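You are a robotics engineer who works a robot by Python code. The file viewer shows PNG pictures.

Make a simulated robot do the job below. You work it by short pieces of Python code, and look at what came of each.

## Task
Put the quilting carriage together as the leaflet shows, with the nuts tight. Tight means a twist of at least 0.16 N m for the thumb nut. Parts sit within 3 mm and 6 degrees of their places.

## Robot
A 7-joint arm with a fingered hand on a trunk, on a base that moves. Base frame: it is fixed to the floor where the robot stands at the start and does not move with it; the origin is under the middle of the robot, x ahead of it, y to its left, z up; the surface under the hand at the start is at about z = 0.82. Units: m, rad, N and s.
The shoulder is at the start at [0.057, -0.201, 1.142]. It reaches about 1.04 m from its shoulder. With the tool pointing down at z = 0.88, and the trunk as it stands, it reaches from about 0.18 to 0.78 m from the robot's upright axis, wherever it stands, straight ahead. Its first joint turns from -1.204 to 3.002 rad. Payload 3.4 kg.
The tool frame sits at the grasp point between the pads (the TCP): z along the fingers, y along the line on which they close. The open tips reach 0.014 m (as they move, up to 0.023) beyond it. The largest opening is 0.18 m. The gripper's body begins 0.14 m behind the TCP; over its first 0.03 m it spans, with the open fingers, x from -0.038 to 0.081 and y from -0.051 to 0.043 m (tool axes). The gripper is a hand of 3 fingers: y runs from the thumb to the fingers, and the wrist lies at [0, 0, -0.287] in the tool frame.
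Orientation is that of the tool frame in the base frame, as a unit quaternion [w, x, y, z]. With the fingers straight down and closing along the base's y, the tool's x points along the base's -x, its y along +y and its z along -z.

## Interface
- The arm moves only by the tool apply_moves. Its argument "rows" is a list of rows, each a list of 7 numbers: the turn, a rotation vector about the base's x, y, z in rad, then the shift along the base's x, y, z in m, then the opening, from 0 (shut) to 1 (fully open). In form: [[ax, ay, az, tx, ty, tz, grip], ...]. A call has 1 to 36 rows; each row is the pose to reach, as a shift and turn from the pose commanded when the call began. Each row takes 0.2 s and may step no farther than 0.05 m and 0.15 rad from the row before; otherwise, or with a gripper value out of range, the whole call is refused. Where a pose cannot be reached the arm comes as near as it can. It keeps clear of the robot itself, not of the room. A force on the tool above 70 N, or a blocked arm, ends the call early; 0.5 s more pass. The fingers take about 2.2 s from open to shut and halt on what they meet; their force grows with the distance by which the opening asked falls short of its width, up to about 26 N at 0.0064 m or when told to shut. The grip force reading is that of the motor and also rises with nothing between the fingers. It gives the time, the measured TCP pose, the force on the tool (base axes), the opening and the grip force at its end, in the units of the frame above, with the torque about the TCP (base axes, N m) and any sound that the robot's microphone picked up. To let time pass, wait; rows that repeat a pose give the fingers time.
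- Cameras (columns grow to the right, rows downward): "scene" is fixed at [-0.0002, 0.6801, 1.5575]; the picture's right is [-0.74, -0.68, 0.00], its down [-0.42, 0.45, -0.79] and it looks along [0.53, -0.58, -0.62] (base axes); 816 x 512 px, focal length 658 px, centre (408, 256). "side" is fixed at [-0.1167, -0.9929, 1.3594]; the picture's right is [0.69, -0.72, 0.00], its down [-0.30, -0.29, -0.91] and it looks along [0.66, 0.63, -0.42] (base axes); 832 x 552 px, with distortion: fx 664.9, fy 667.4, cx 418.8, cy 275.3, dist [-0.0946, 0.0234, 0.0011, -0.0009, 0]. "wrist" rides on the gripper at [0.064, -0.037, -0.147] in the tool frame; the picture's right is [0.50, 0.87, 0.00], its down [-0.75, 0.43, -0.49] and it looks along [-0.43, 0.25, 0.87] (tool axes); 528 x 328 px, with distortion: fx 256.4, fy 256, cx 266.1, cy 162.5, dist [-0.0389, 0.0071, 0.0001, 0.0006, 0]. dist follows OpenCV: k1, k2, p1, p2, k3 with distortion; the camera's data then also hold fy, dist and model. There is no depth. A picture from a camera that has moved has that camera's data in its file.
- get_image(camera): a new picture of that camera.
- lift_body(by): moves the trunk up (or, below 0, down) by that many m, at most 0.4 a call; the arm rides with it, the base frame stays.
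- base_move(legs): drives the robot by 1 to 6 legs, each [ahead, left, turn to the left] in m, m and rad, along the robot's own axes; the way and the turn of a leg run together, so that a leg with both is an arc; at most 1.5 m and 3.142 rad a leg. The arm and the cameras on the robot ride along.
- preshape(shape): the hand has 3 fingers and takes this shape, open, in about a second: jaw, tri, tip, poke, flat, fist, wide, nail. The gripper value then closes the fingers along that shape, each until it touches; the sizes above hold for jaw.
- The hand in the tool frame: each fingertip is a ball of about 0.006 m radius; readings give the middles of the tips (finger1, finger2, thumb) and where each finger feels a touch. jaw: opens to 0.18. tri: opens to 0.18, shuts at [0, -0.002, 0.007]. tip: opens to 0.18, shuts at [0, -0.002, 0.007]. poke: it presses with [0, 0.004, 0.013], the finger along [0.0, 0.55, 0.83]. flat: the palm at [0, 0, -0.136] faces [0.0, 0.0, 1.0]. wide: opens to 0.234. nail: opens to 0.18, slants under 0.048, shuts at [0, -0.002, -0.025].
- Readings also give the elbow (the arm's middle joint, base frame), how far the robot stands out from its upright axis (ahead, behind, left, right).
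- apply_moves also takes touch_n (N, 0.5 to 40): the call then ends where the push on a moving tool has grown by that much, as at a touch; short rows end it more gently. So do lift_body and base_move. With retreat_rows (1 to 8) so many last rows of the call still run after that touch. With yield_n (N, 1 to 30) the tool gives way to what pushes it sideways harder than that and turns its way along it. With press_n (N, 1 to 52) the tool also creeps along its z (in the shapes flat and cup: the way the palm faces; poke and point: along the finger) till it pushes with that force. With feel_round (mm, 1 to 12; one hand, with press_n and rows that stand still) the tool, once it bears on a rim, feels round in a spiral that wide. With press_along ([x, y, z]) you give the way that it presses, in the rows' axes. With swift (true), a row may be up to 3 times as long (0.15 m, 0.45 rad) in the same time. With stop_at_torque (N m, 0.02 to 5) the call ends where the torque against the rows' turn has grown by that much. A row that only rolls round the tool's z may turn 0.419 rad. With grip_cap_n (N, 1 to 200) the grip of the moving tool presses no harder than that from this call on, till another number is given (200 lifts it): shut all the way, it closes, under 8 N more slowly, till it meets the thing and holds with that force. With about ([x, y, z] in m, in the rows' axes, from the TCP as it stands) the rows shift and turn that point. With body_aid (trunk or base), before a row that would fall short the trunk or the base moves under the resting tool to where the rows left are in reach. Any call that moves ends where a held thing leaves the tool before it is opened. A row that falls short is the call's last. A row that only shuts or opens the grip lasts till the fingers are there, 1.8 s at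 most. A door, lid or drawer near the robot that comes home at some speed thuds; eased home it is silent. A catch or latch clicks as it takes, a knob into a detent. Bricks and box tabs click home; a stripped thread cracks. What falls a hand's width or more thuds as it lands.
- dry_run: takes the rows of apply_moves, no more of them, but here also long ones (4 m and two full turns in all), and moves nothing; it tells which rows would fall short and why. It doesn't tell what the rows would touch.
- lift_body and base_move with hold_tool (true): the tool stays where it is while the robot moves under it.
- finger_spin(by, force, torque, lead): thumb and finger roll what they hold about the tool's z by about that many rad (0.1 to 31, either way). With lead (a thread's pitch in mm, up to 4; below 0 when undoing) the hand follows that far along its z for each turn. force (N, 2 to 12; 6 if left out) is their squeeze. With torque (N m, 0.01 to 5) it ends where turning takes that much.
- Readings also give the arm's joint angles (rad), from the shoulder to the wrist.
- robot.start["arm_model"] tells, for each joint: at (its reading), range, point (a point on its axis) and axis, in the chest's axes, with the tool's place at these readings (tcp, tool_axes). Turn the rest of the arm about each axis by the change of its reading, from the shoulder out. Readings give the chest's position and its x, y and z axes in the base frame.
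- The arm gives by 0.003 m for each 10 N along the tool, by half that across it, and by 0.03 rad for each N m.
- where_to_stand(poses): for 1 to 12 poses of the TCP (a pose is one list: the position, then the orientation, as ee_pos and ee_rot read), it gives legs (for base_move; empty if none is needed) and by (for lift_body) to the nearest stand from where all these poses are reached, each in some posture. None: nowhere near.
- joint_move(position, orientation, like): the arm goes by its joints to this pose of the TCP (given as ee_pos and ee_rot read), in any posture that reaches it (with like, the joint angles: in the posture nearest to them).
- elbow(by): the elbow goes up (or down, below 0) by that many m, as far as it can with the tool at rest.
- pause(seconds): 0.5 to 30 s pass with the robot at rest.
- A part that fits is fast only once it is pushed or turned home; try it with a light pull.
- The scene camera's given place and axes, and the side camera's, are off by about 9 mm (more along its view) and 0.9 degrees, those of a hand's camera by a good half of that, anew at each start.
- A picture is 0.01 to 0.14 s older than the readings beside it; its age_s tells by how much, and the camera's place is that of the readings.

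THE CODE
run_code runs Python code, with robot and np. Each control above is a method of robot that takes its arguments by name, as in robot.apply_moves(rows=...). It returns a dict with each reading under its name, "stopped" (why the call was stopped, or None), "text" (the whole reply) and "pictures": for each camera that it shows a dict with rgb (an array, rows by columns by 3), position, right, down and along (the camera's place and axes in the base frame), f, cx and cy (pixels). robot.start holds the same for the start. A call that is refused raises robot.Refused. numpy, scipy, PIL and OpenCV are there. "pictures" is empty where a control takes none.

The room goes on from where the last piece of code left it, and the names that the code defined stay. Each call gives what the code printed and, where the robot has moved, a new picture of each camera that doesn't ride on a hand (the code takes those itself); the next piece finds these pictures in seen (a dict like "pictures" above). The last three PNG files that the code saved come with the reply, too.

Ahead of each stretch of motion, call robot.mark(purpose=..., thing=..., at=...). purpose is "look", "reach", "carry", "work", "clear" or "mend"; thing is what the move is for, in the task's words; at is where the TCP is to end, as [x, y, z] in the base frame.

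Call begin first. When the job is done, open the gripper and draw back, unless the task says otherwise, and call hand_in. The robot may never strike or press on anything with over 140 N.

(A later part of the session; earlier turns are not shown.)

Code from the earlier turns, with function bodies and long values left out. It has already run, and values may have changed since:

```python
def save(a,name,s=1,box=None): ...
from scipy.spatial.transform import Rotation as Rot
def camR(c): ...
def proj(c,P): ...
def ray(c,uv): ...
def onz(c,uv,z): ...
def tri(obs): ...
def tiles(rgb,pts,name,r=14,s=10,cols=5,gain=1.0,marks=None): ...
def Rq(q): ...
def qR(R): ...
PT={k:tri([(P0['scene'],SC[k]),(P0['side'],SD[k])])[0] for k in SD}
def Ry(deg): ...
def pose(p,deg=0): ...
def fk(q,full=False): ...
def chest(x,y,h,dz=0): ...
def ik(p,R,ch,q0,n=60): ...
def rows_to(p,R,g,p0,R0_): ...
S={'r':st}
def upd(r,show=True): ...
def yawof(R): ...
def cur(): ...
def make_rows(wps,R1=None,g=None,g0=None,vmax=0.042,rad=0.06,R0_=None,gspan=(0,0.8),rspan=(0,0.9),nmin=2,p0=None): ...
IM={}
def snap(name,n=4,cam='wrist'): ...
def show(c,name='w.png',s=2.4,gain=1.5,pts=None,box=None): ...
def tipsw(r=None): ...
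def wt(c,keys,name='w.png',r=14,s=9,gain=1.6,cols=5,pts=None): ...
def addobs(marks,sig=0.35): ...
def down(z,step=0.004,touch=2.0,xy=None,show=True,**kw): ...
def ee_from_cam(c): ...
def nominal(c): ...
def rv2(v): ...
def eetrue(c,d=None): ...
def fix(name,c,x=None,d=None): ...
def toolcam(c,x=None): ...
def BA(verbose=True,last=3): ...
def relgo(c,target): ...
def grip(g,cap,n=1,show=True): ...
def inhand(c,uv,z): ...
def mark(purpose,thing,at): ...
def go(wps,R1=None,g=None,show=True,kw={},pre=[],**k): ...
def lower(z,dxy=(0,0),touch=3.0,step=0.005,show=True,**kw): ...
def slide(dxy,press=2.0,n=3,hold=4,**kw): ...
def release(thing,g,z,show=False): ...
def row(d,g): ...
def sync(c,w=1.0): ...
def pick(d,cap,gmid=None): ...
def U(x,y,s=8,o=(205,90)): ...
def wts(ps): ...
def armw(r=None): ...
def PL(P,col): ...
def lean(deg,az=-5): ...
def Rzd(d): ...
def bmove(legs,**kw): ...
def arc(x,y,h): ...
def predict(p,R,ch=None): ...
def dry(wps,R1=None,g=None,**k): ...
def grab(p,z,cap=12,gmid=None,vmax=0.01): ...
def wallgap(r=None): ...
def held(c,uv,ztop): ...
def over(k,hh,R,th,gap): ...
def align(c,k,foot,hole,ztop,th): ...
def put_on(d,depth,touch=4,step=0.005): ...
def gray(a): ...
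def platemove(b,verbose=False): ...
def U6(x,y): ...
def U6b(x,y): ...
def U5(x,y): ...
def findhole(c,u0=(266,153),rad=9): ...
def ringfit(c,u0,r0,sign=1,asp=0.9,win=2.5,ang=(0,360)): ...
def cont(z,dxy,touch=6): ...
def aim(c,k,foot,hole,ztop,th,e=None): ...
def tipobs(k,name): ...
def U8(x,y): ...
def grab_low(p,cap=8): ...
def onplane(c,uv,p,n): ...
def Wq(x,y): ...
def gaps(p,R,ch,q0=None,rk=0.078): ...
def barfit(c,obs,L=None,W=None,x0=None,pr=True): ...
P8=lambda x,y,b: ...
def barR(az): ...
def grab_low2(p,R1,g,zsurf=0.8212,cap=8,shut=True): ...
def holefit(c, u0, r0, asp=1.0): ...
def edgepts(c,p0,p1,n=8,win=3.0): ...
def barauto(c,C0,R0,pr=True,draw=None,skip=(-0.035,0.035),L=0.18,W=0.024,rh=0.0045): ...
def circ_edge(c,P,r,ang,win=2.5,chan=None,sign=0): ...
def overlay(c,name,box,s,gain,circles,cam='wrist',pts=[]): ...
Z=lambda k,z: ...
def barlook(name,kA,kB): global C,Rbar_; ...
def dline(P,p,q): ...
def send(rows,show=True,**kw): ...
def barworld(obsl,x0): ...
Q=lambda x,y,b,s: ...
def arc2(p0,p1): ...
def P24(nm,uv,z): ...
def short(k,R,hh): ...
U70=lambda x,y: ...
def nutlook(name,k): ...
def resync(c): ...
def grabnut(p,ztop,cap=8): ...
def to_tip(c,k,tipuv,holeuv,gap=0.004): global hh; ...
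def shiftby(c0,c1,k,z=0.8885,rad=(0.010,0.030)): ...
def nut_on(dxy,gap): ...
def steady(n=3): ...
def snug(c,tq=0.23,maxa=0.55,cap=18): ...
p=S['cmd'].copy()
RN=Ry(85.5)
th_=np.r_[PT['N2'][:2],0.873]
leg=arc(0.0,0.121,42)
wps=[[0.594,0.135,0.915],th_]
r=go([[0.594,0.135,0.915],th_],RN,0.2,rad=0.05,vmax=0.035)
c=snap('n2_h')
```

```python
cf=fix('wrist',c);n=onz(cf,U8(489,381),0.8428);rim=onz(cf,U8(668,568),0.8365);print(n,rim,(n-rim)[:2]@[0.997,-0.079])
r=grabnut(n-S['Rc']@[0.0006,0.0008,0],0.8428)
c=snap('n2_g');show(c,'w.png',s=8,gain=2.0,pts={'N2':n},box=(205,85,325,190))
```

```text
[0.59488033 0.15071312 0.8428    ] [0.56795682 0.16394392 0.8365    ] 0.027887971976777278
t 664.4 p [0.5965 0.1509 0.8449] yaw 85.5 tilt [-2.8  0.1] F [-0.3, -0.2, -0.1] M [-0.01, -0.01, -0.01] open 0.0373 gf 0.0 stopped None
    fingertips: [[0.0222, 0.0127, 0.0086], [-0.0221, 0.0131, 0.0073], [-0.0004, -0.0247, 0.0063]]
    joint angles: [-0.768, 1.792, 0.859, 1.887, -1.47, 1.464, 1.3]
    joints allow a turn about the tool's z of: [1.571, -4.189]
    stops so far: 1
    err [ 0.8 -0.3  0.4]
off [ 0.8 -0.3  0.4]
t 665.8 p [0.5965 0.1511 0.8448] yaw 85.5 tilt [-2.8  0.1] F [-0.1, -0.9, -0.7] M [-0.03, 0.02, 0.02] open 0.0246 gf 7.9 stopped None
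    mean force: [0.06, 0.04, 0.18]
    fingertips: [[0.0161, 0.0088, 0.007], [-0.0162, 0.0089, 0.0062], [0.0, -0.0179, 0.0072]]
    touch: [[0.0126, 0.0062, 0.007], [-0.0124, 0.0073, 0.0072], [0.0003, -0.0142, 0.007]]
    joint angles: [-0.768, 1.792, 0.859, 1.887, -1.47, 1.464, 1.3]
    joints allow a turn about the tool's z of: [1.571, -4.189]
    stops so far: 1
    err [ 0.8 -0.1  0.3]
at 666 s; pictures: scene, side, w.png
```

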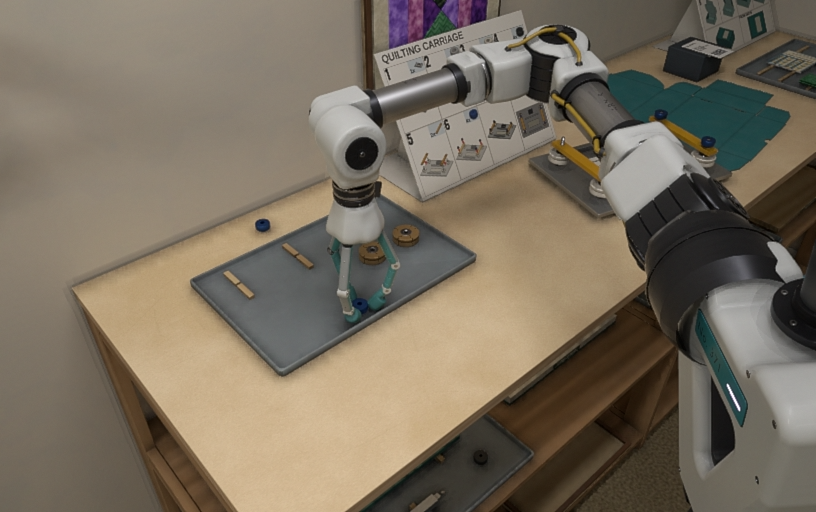

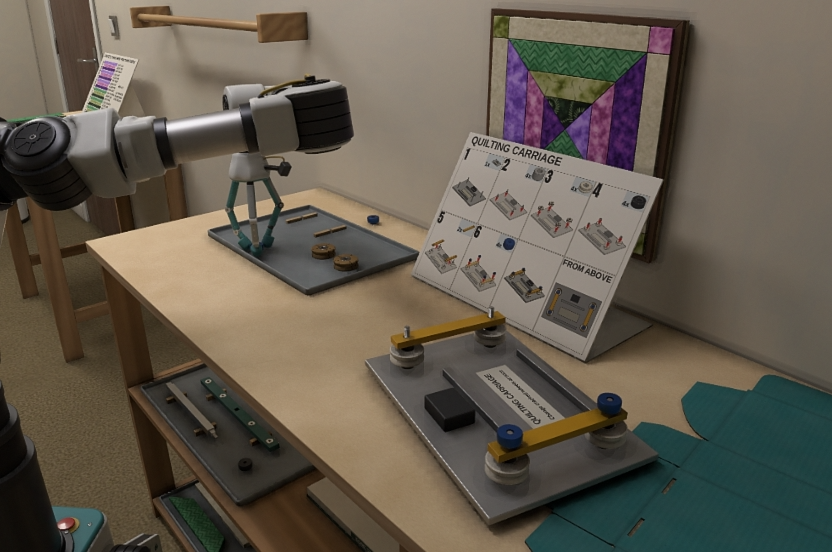

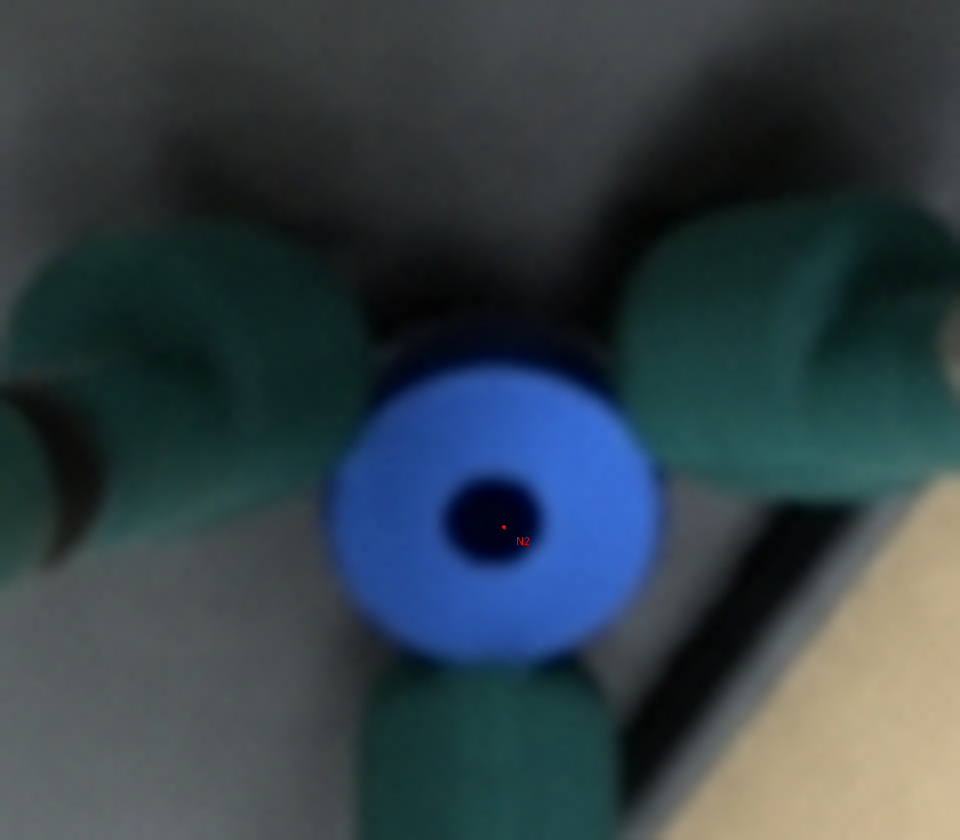

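```python
def gos(wps,R1,g=None,**k):
    rows,_,_=make_rows(wps,R1,g,p0=S['cmd'],**k);tx=robot.dry_run(rows=rows)['text'].split('\n')[0]
    if 'every row is in reach' not in tx: print('NOT MOVED:',tx);return None
    r=go(wps,R1,g,**k);print('    elbow',r['elbow']);return r
hh=held(c,U8(494,520),0.8428);sync(c,0.5)
PT['T2'][:2]+=[0.0006,0.0];PT['T1'][:2]+=[0.0007,0.0003]
RS=Ry(134);t=short('T2',RS,hh);p=S['cmd'].copy()
wps=[p+[0.002,-0.003,0.07],[0.53,-0.12,0.96],[0.475,-0.37,0.968],t]
mark('carry','thumb nut',[PT['T2'][0],PT['T2'][1],0.914])
r=gos(wps,RS,rad=0.08,vmax=0.045,rspan=(0.12,0.9))
c=snap('n2_s');overlay(c,'w.png',(205,70,325,175),8,2.0,[(PT['T2']+[0,0,0.0012],0.003,(255,0,0))])
```

```text
in hand [0.4 0.8 2.2]
t 671.7 p [ 0.4702 -0.404   0.9416] yaw 134.2 tilt [3.4 2.9] F [0.4, -0.3, -0.4] M [0.0, 0.0, -0.01] open 0.0248 gf 7.9 stopped None
    fingertips: [[0.0161, 0.0088, 0.007], [-0.0147, 0.0104, 0.0072], [-0.0002, -0.0168, 0.0061]]
    touch: [[0.0127, 0.0079, 0.007], [-0.012, 0.0075, 0.0075], [-0.0003, -0.0127, 0.0069]]
    joint angles: [1.564, 2.571, -1.333, 1.597, -1.433, 1.71, -0.981]
    joints allow a turn about the tool's z of: [3.84, -1.92]
    stops so far: 1
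    err [1.9 0.1 0.9]
    elbow [0.1137, -0.3583, 1.1762]
at 672 s; pictures: scene, side, w.png
```

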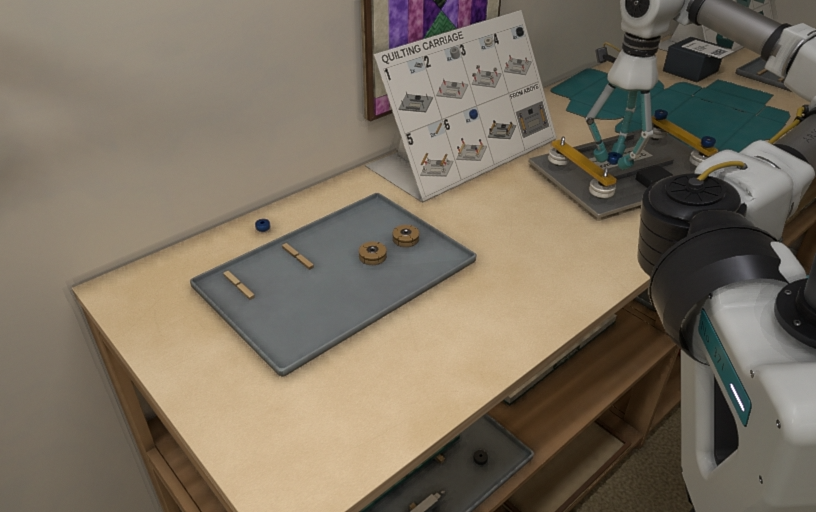

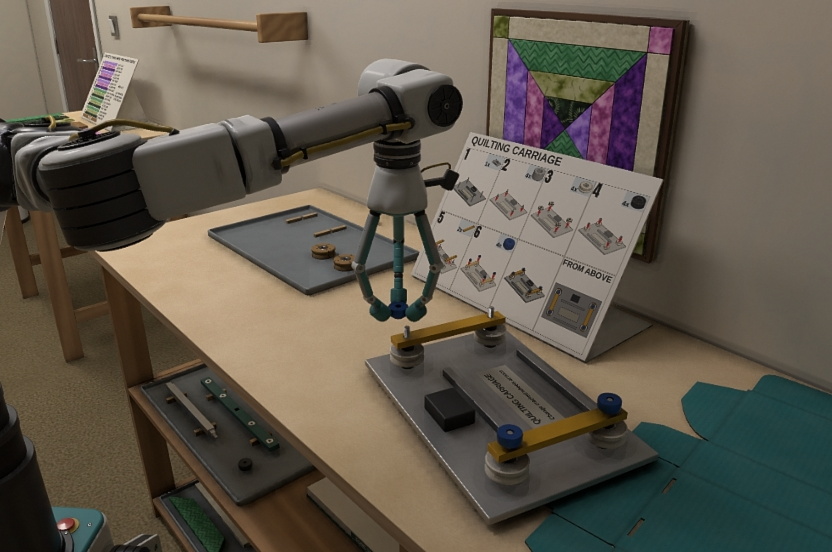

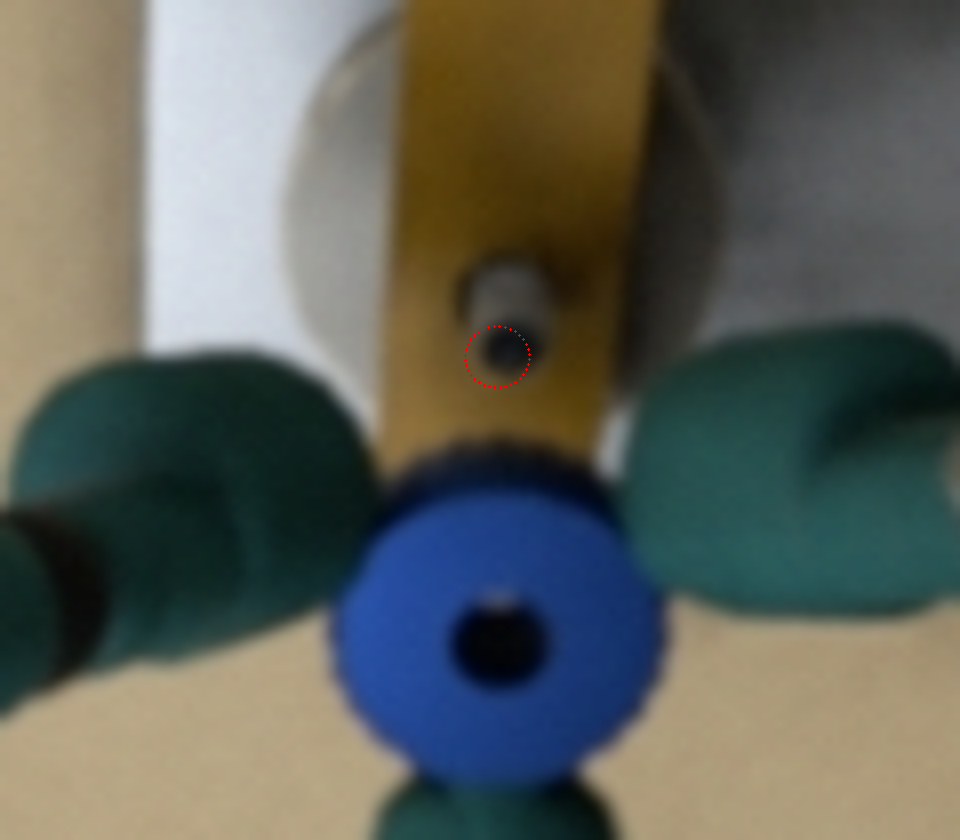

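```python
r=to_tip(c,'T2',U70(510,347),U70(499,642))
c=nutlook('n2_o','T2');import shutil;shutil.copy('w.png','w1.png');shiftby(IM['n2_s'],c,'T2')
```

```text
tip-PT [ 0.7 -1.4  0.2] hh [0.5 1.3 2.2] ee-cmd [ 1.6 -0.   0.3] tilt [3.7 3.5]
t 672.9 p [ 0.4802 -0.4096  0.9284] yaw 134.2 tilt [1.6 3.7] F [-0.6, -0.7, -0.9] M [-0.01, 0.02, -0.01] open 0.0247 gf 8.1 stopped None
    fingertips: [[0.0151, 0.0094, 0.007], [-0.0164, 0.0089, 0.0072], [0.0001, -0.0163, 0.0074]]
    touch: [[0.0113, 0.0079, 0.007], [-0.0117, 0.0082, 0.0067], [0.0002, -0.013, 0.0075]]
    joint angles: [1.571, 2.541, -1.363, 1.566, -1.447, 1.686, -0.988]
    joints allow a turn about the tool's z of: [4.014, -1.92]
    stops so far: 1
    err [-2.6 -0.6  1.4]
nut bottom - tip [-1.8 -0.5  5. ] ee-cmd [-1.8 -0.5  1. ]
side crop 373 294
at 673 s; pictures: scene, side, s1.png, w1.png, w.png
```

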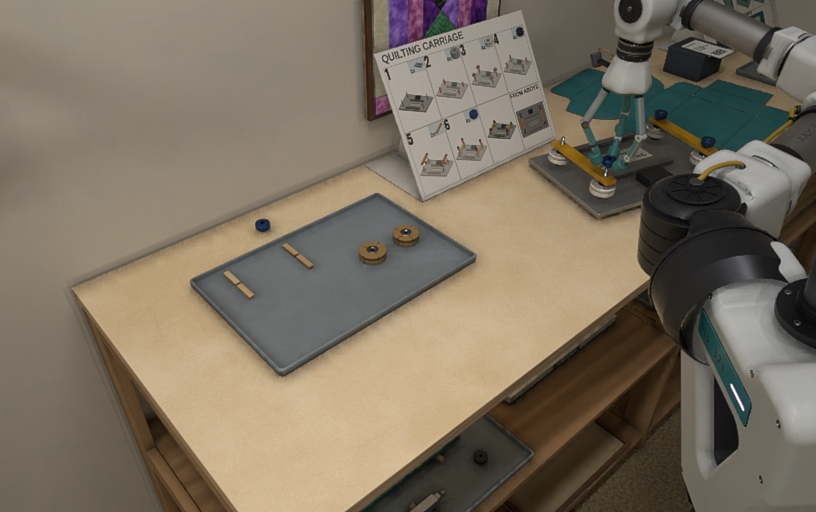

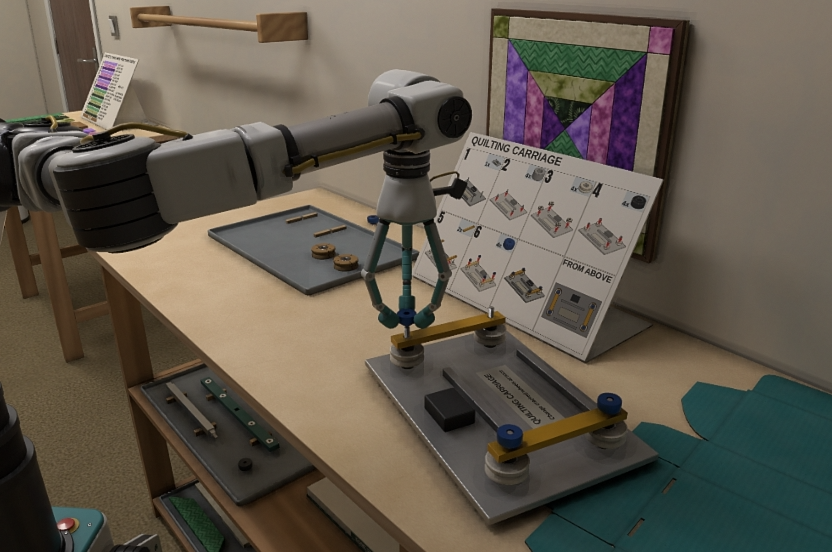

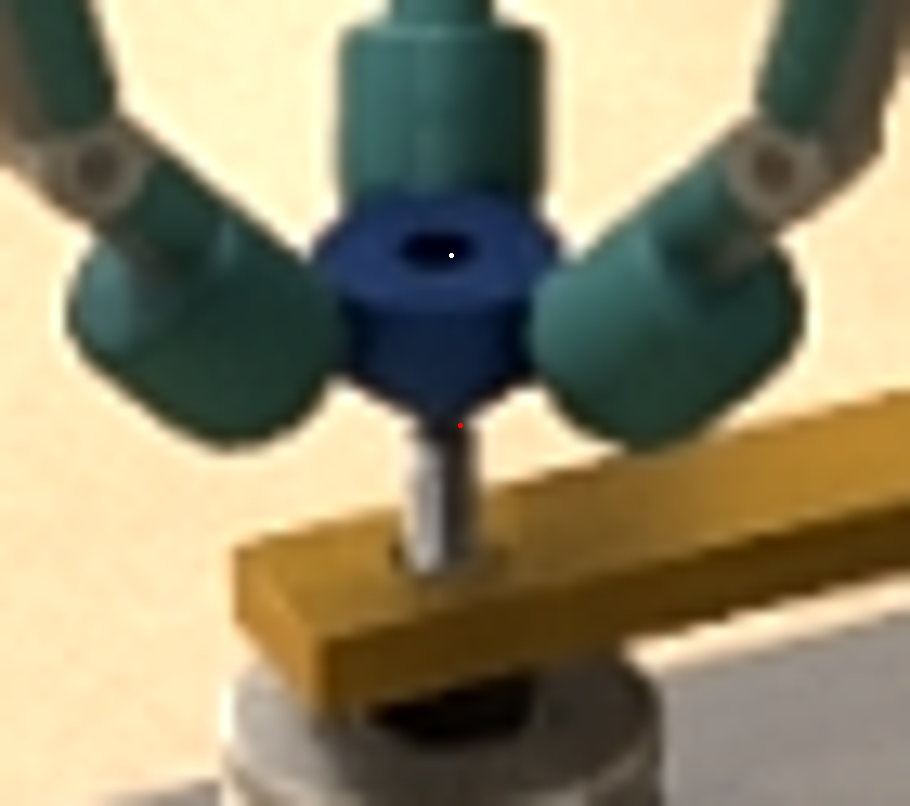

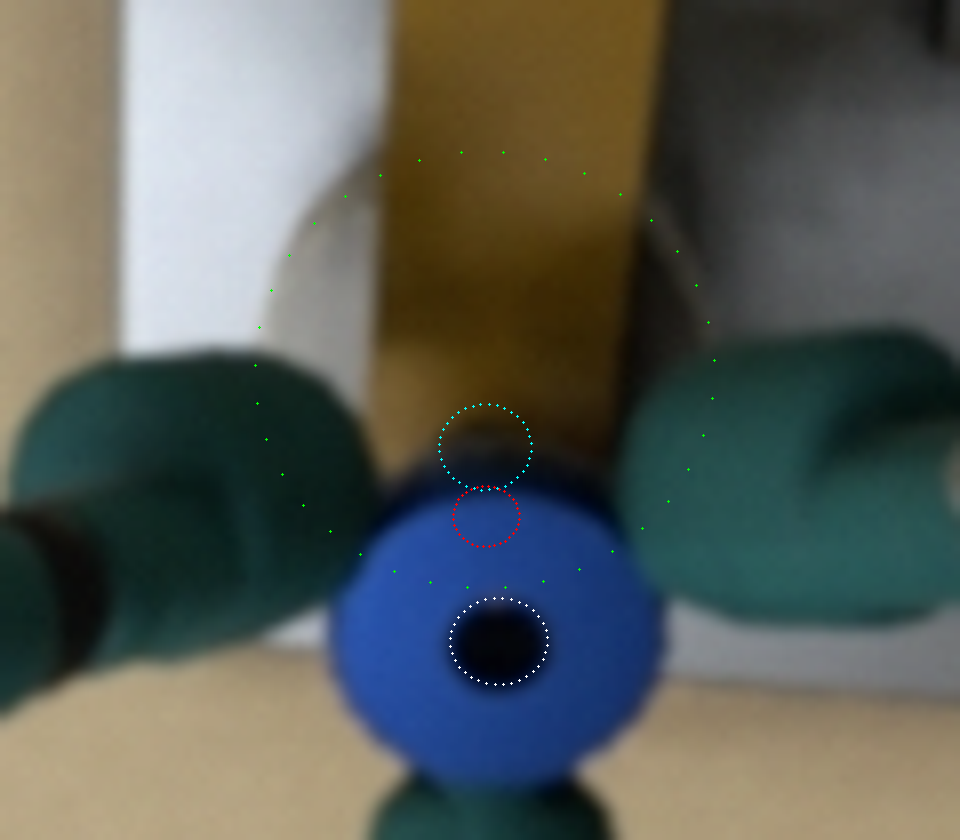

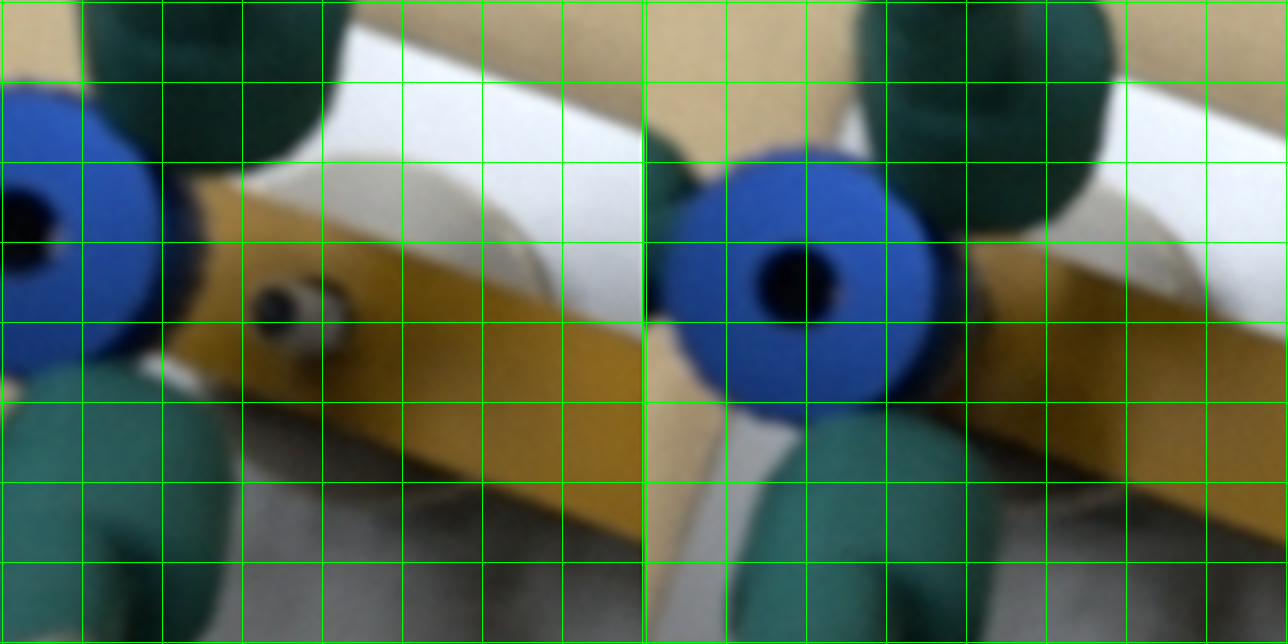

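```python
PT['T2'][:2]+=[-0.0009,-0.0002]
r=nut_on((0.0010,0.0003),0.005)
c=nutlook('n2_on','T2')
```

```text
t 674.6 p [ 0.483  -0.4067  0.9231] yaw 134.2 tilt [3.4 2.9] F [0.0, 0.3, 0.9] M [-0.04, 0.04, 0.04] open 0.025 gf 8.3 stopped stopped in row 6: the force on the tool changed by as much as was asked; the commanded pose now lies on the row's line, as far along as the tool got
    fingertips: [[0.0155, 0.0086, 0.0063], [-0.0157, 0.0102, 0.0068], [0.0001, -0.0163, 0.0074]]
    touch: [[0.0119, 0.0078, 0.0076], [-0.0119, 0.0087, 0.0066], [-0.0009, -0.0136, 0.0073]]
    joint angles: [1.574, 2.538, -1.375, 1.569, -1.45, 1.676, -0.984]
    joints allow a turn about the tool's z of: [4.014, -1.92]
    stops so far: 1
    stopped in row 6: the force on the tool changed by as much as was asked; the commanded pose now lies on the row's line, as far along as the tool got
    err [-0.8  2.   0. ]
past tip 0.3
nut bottom - tip [1.6 1.4 0.2] ee-cmd [-0.3  0.9  0.1]
side crop 373 294
at 675 s; pictures: scene, side, w.png, s1.png
```

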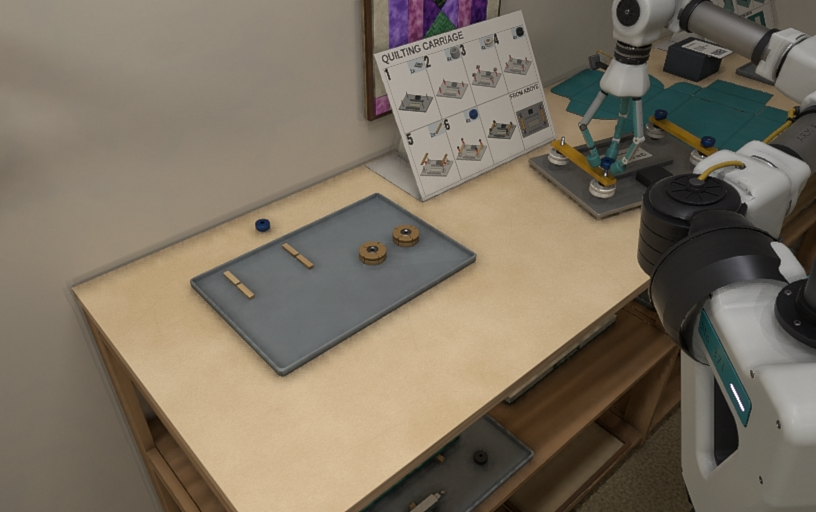

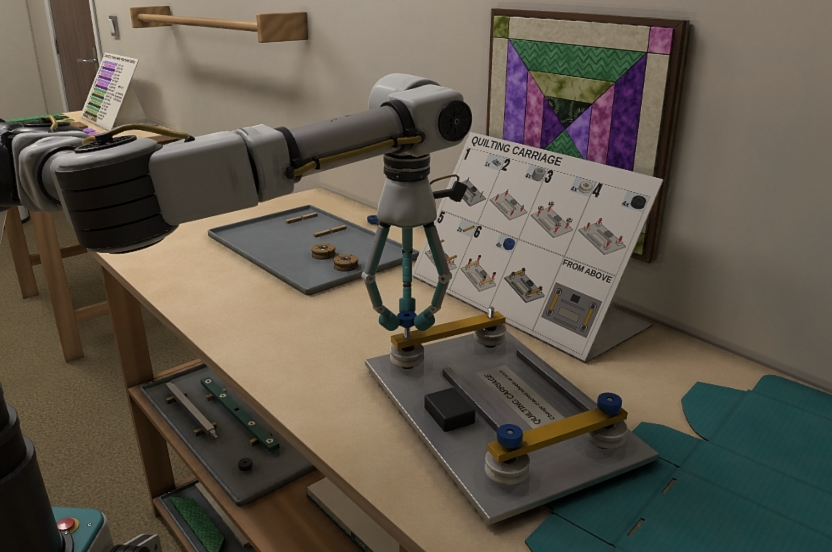

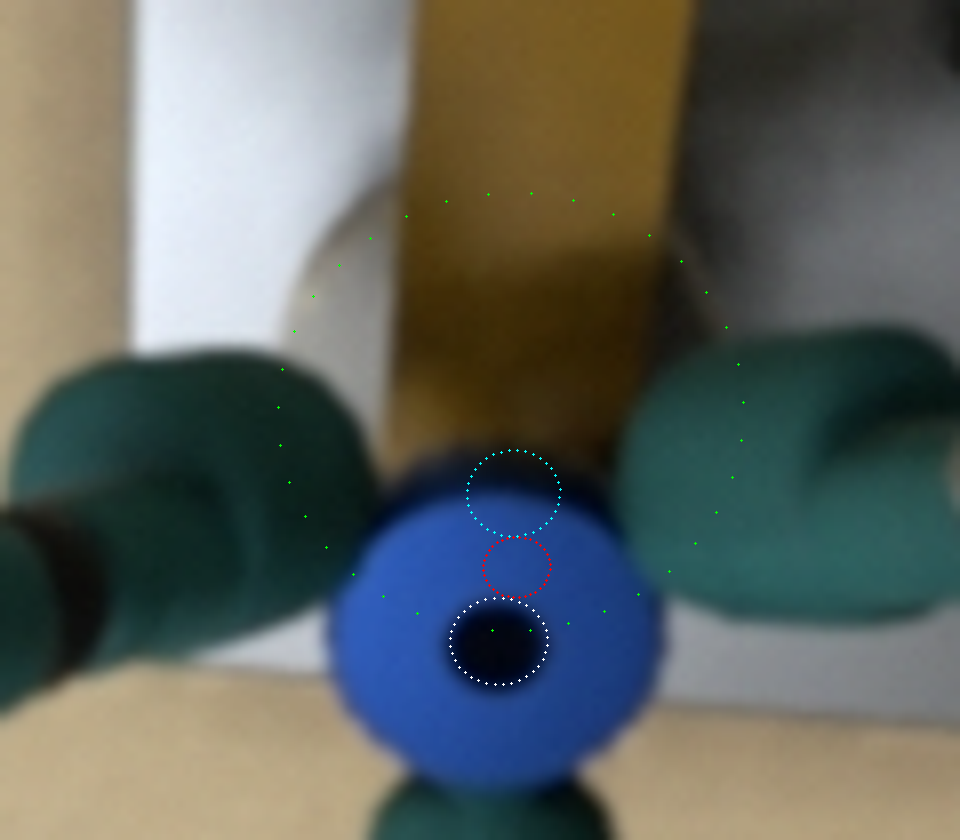

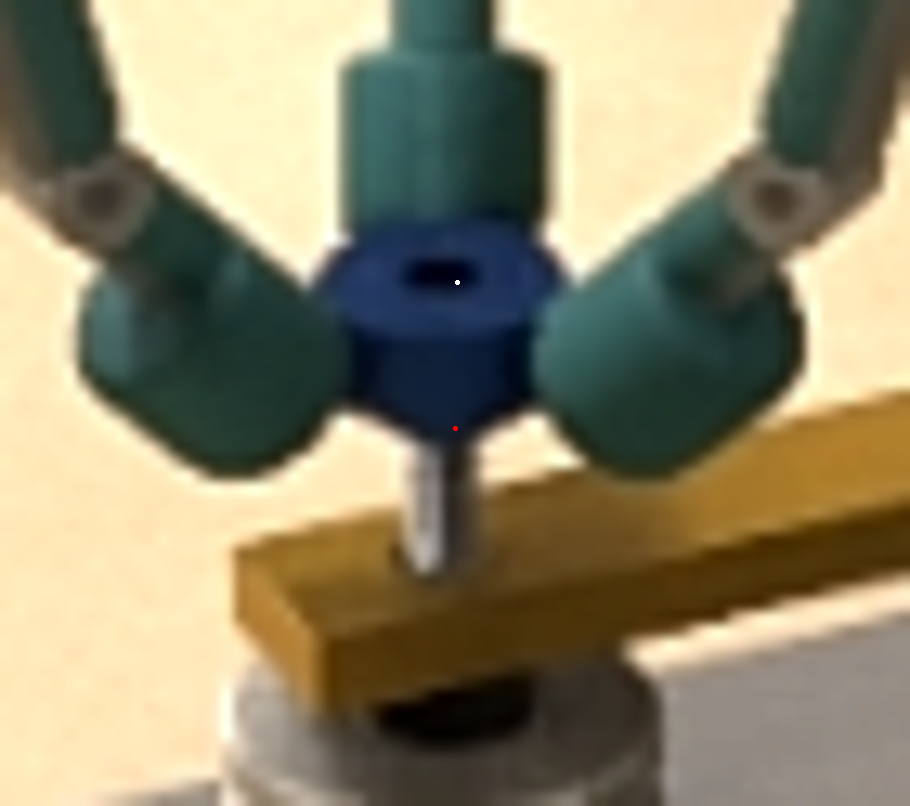

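```python
z0=cur()[0][2]
zs=[-0.0003,0,0.001,0.003,0.0055,0.008,0.0095,0.011,0.0125,0.014]
r=send([row([-0.0012,-0.0012,-z],S['g']) for z in zs],touch_n=2.8);print('past tip',(z0-cur()[0][2])*1000)
c=nutlook('n2_on2','T2')
```

```text
t 677.1 p [ 0.4819 -0.4075  0.9139] yaw 134.2 tilt [3.4 2.9] F [0.9, 1.4, 1.2] M [0.01, 0.0, -0.01] open 0.0246 gf 8.3 stopped stopped in row 10: the force on the tool changed by as much as was asked; the commanded pose now lies on the row's line, as far along as the tool got
    fingertips: [[0.0149, 0.0101, 0.0071], [-0.0157, 0.0102, 0.0068], [0.0001, -0.0163, 0.0074]]
    touch: [[0.0123, 0.0083, 0.0077], [-0.0121, 0.0087, 0.007], [-0.0003, -0.0135, 0.0074]]
    joint angles: [1.585, 2.543, -1.4, 1.574, -1.457, 1.656, -0.986]
    joints allow a turn about the tool's z of: [4.014, -1.92]
    stops so far: 1
    stopped in row 10: the force on the tool changed by as much as was asked; the commanded pose now lies on the row's line, as far along as the tool got
    err [-0.7  2.4  0. ]
past tip 9.199999999999985
nut bottom - tip [ -0.2   1.2 -10.1] ee-cmd [-0.9  1.9 -1.1]
side crop 373 294
at 677 s; pictures: scene, side, w.png, s1.png
```

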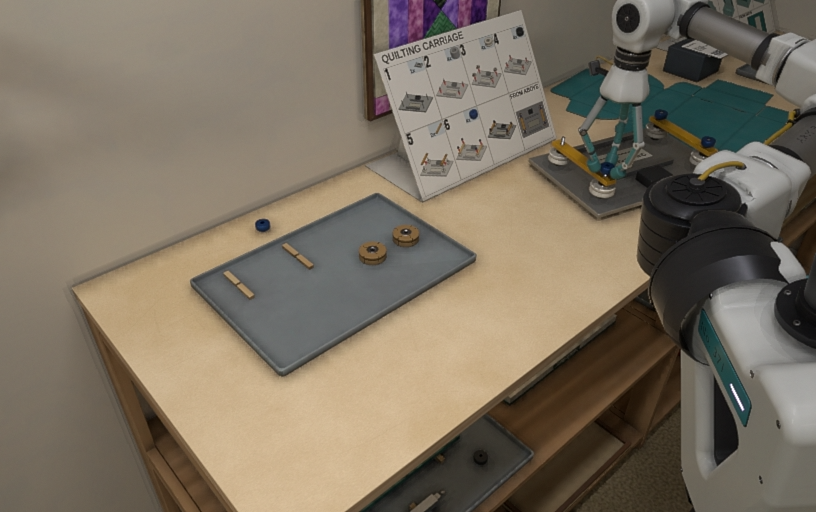

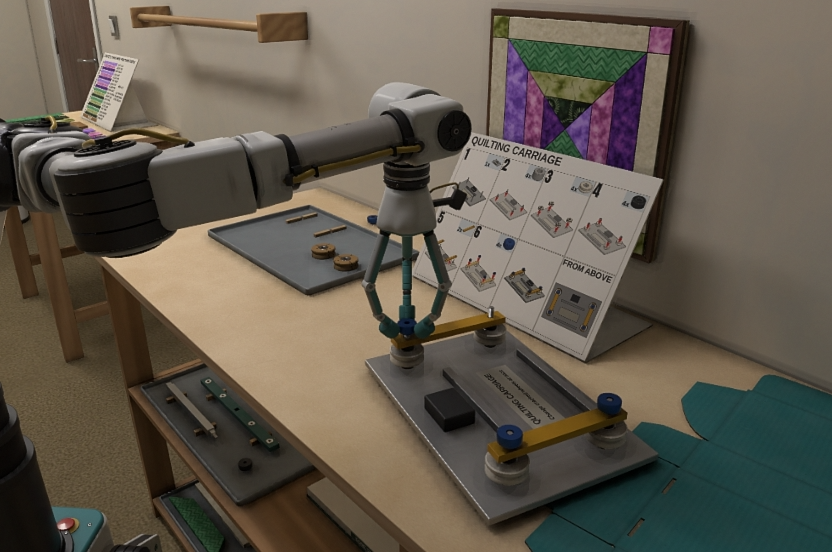

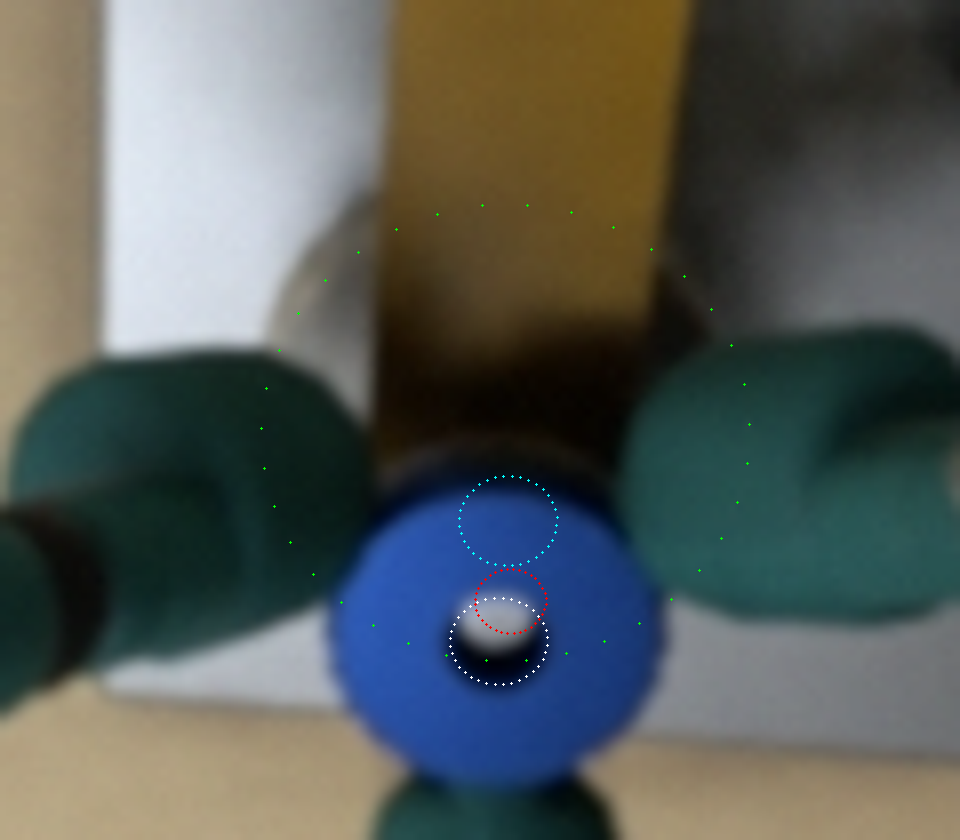

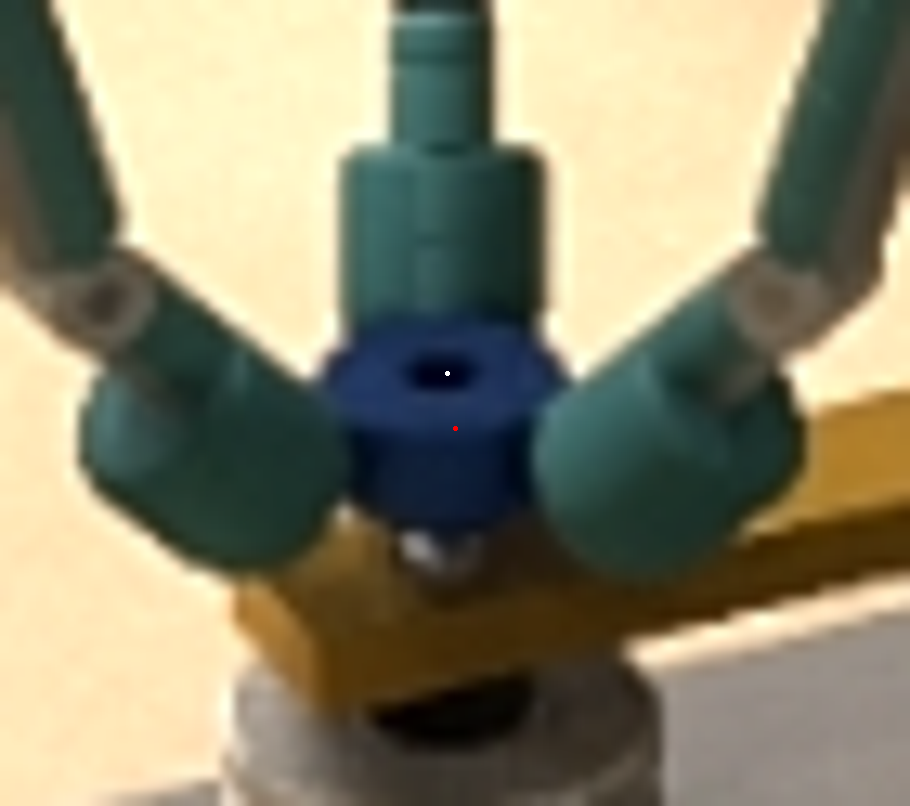

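```python
mark('work','thumb nut',[cur()[0][0],cur()[0][1],0.907])
r=robot.finger_spin(by=31,force=6,torque=0.25,lead=1.25);upd(r);print(r['elbow'])
c=nutlook('n2_sp','T2');show(c,'w.png',s=8,gain=2.5,pts={},box=(205,85,325,190));platemove(IM['side_n2_sp'])
```

```text
t 736.6 p [ 0.4812 -0.4083  0.91  ] yaw -96.4 tilt [-26.1  14.2] F [0.4, 0.0, 0.2] M [-0.01, -0.02, 0.01] open 0.036 gf 0.1 stopped None
    mean force: [-0.32, 0.0, -0.38]
    fingertips: [[0.0217, 0.0118, 0.0072], [-0.0215, 0.0116, 0.0074], [-0.0002, -0.0237, 0.0072]]
    joint angles: [1.133, 2.574, -1.571, 1.574, -1.061, 1.29, 2.913]
    stops so far: 1
    fingers rolled: 7.487
    strokes: 9
[0.1451, -0.3268, 1.2918]
nut bottom - tip [  1.7   1.5 -13. ] ee-cmd [-0.8  0.7 -3.9]
side crop 373 294
plate moved mm,mm,mrad [1.24 0.3  3.18] patches 5
at 737 s; pictures: scene, side, s1.png, w.png
```

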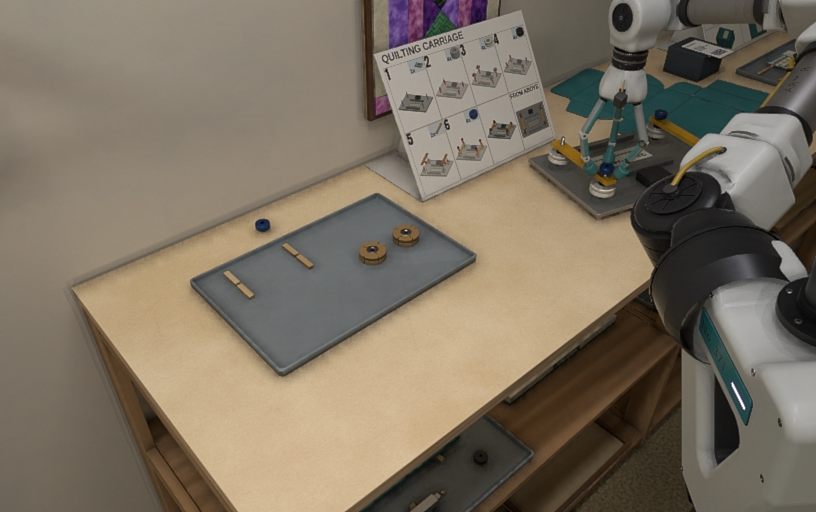

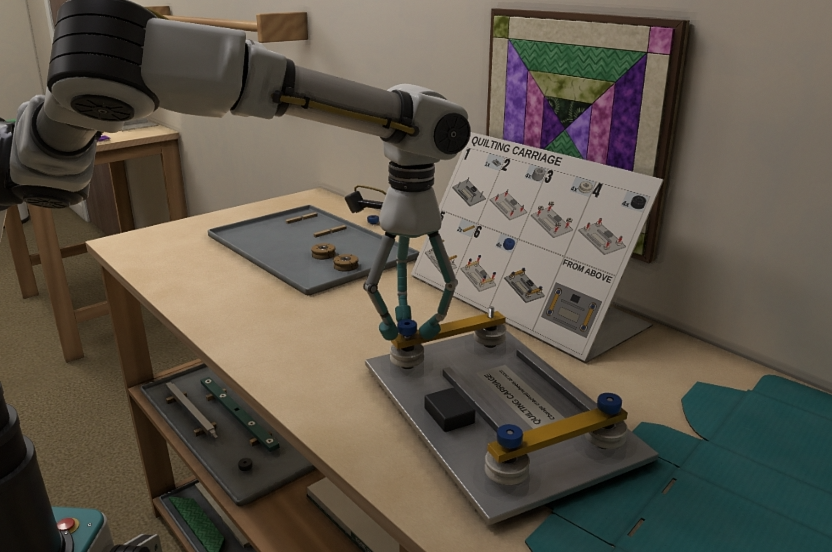

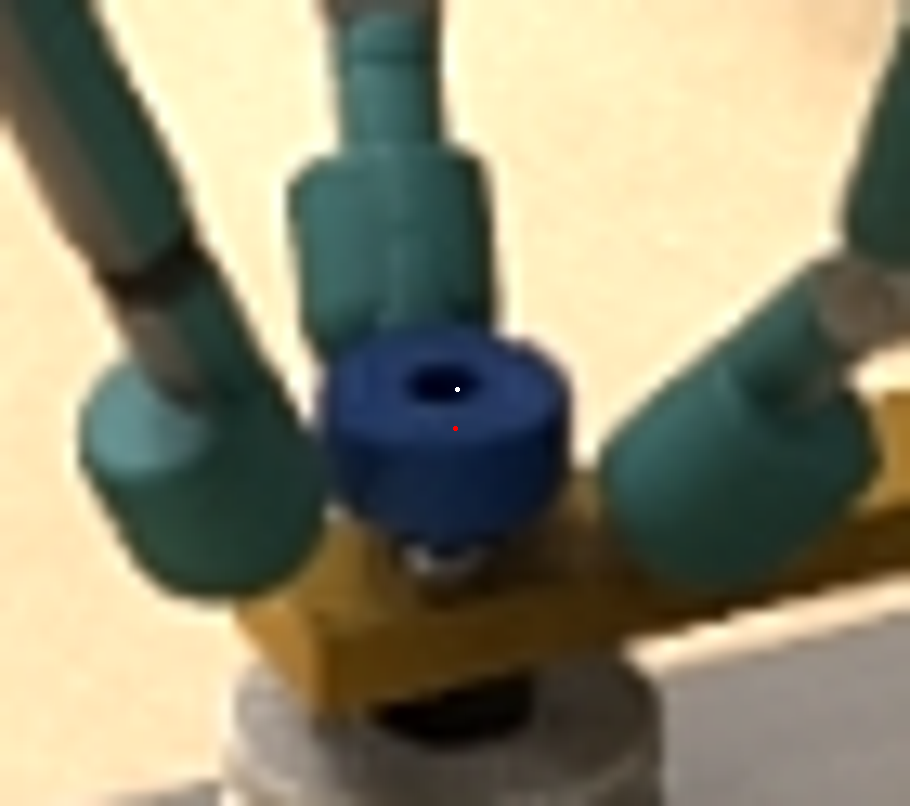

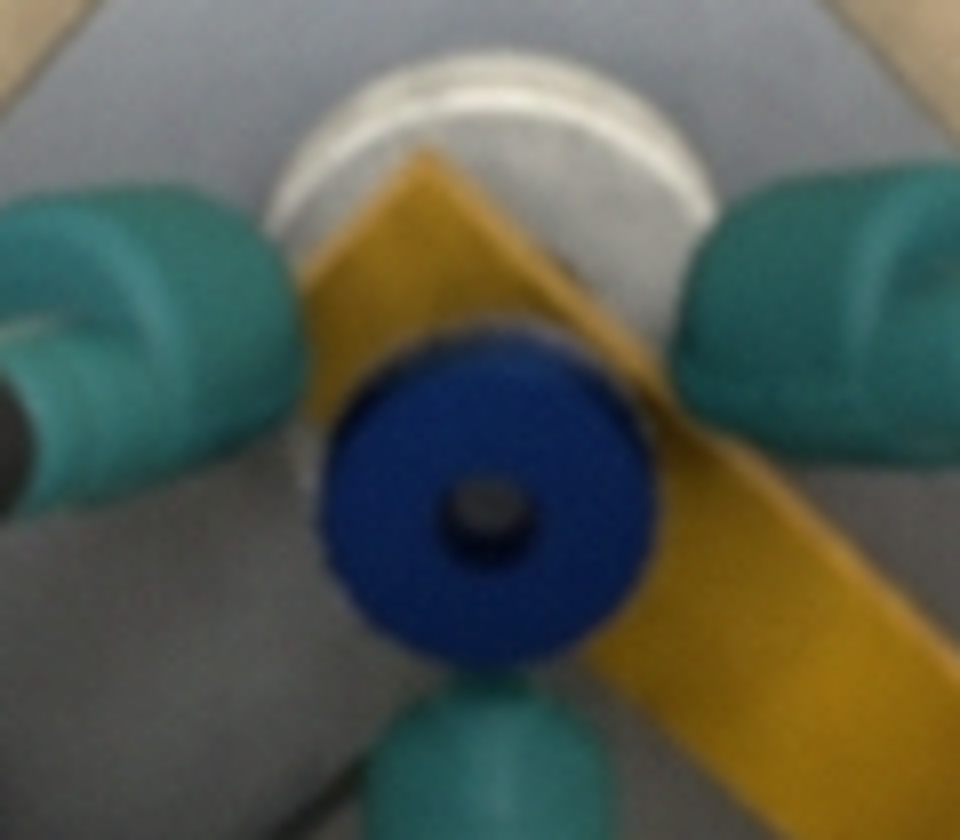

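```python
resync(c);S['g']=0.2
n=onz(fix('wrist',c),U8(489,521),0.9093);print(n,PT['T2'])
Rv=Ry(-72);t=n-Rv@[0.0007,0.0010,0.0012];print(t-S['cmd'])
r=go([t],Rv,0.2,nmin=3)
def roll(a,g,step=0.4,pre=[],dz=0.0,**kw):
    """pure roll about the (vertical) tool axis; a>0 is clockwise seen from above"""
    n=int(np.ceil(abs(a)/step))+2;v=np.ones(n);v[0]=v[-1]=0.35;v[1]=v[-2]=0.75;u=np.cumsum(v)/v.sum();zt=S['Rc'][:,2]
    rows=pre+[[float(x) for x in zt*a*f]+[0,0,dz,g] for f in u]
    r=send(rows,**kw);S['Rc']=rv2(zt*a)@S['Rc']
    return r
print(Rot.from_matrix(cur()[1]@S['Rc'].T).as_rotvec())
zt=S['Rc'][:,2];print(robot.dry_run(rows=[[0,0,float(a),0,0,0,0.2] for a in np.arange(0.4,4.81,0.4)])['text'])
```

```text
[ 0.48193695 -0.40850607  0.9093    ] [ 0.48127116 -0.41044086  0.9042    ]
[-0.00053768 -0.00021721  0.00050833]
t 738.2 p [ 0.4818 -0.4103  0.9106] yaw -71.6 tilt [0. 0.] F [-0.4, -0.3, 0.2] M [0.01, -0.02, 0.01] open 0.036 gf 0.0 stopped None
    fingertips: [[0.0217, 0.0118, 0.0072], [-0.0215, 0.0116, 0.0074], [-0.0002, -0.0237, 0.0072]]
    joint angles: [1.363, 2.573, -1.484, 1.583, -1.278, 1.456, 2.567]
    joints allow a turn about the tool's z of: [0.349, -5.585]
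    stops so far: 1
    err [ 0.6 -0.8  0.1]
[0.         0.         0.00683799]
every row is in reach
fingertips at the last pose, as now bent (base frame): [[0.505, -0.412, 0.903], [0.466, -0.429, 0.903], [0.471, -0.387, 0.903]]
at 738 s; pictures: scene, side
```

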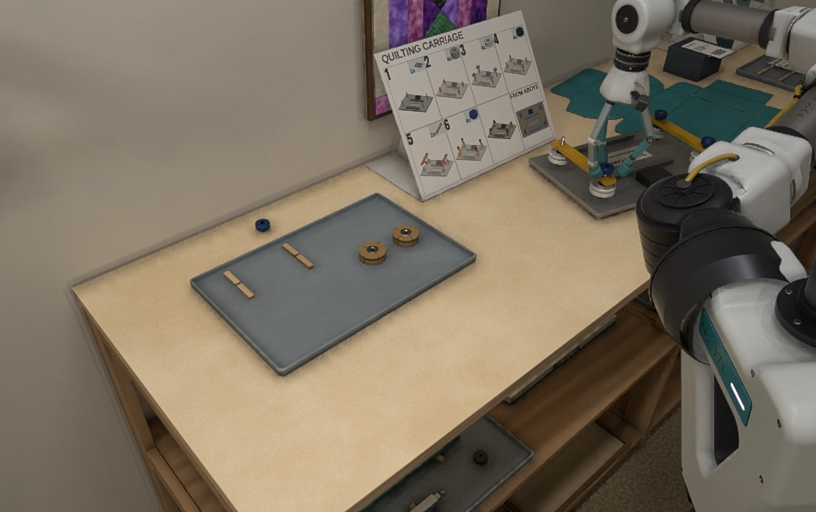

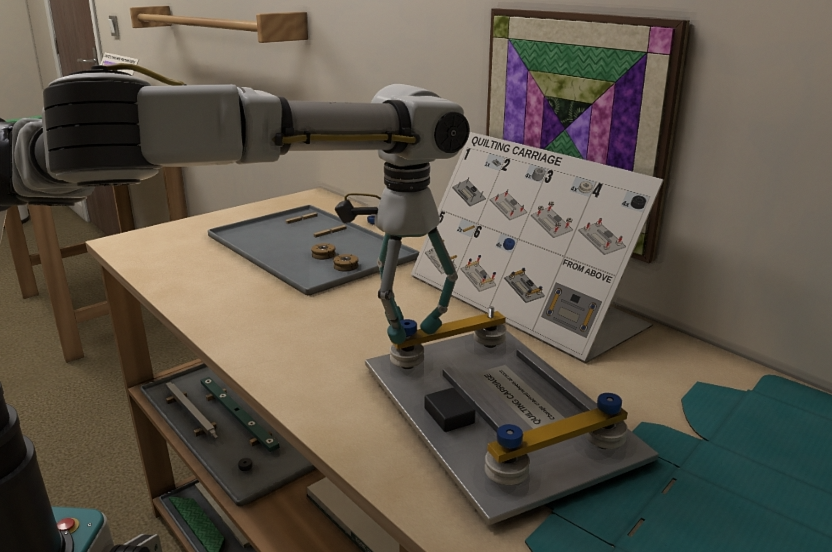

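```python
mark('work','thumb nut on the second stud',[0.4816,-0.409,0.9105])
zt=S['Rc'][:,2];print(zt)
d=np.array([0.0002,0.0008,0])
a=-4.8
us=[0.14,0.44]+list(np.linspace(0.84,4.4,10))+[4.68,4.8]
rows=[[float(x) for x in zt*(-u)]+[float(d[0]),float(d[1]),0,0.21] for u in us]
print(robot.dry_run(rows=rows)['text'][:300])
try:
    r=send(rows);S['Rc']=rv2(zt*a)@S['Rc']
    print(r['joint angles'],r["joints allow a turn about the tool's z of"])
except robot.Refused as e: print('refused',e)
c=snap('t2r1');pe,Re=eetrue(c);print(pe,cur()[0])
overlay(c,'w.png',(205,85,325,190),8,2.0,[([0.4817,-0.4087,0.9093],0.004,(255,255,255)),([0.4817,-0.4087,0.9093],0.014,(255,0,0))])
```

```text
[ 0.  0. -1.]
every row is in reach
fingertips at the last pose, as now bent (base frame): [[0.505, -0.412, 0.903], [0.466, -0.428, 0.903], [0.471, -0.387, 0.903]]
t 741.4 p [ 0.4818 -0.4082  0.9104] yaw -156.5 tilt [-2.7 -6.7] F [-0.5, 0.5, -0.2] M [0.02, 0.0, 0.01] open 0.0382 gf 0.0 stopped None
    fingertips: [[0.0218, 0.0134, 0.0065], [-0.0214, 0.0129, 0.0065], [0.0002, -0.0256, 0.007]]
    joint angles: [1.609, 2.538, -1.396, 1.583, -1.489, 1.679, -2.183]
    joints allow a turn about the tool's z of: [5.236, -0.698]
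    stops so far: 1
    err [ 0.4  0.5 -0.1]
[1.609, 2.538, -1.396, 1.583, -1.489, 1.679, -2.183] [5.236, -0.698]
[ 0.48169573 -0.40911218  0.91019275] [ 0.4818 -0.4082  0.9104]
at 741 s; pictures: scene, side, w.png
```

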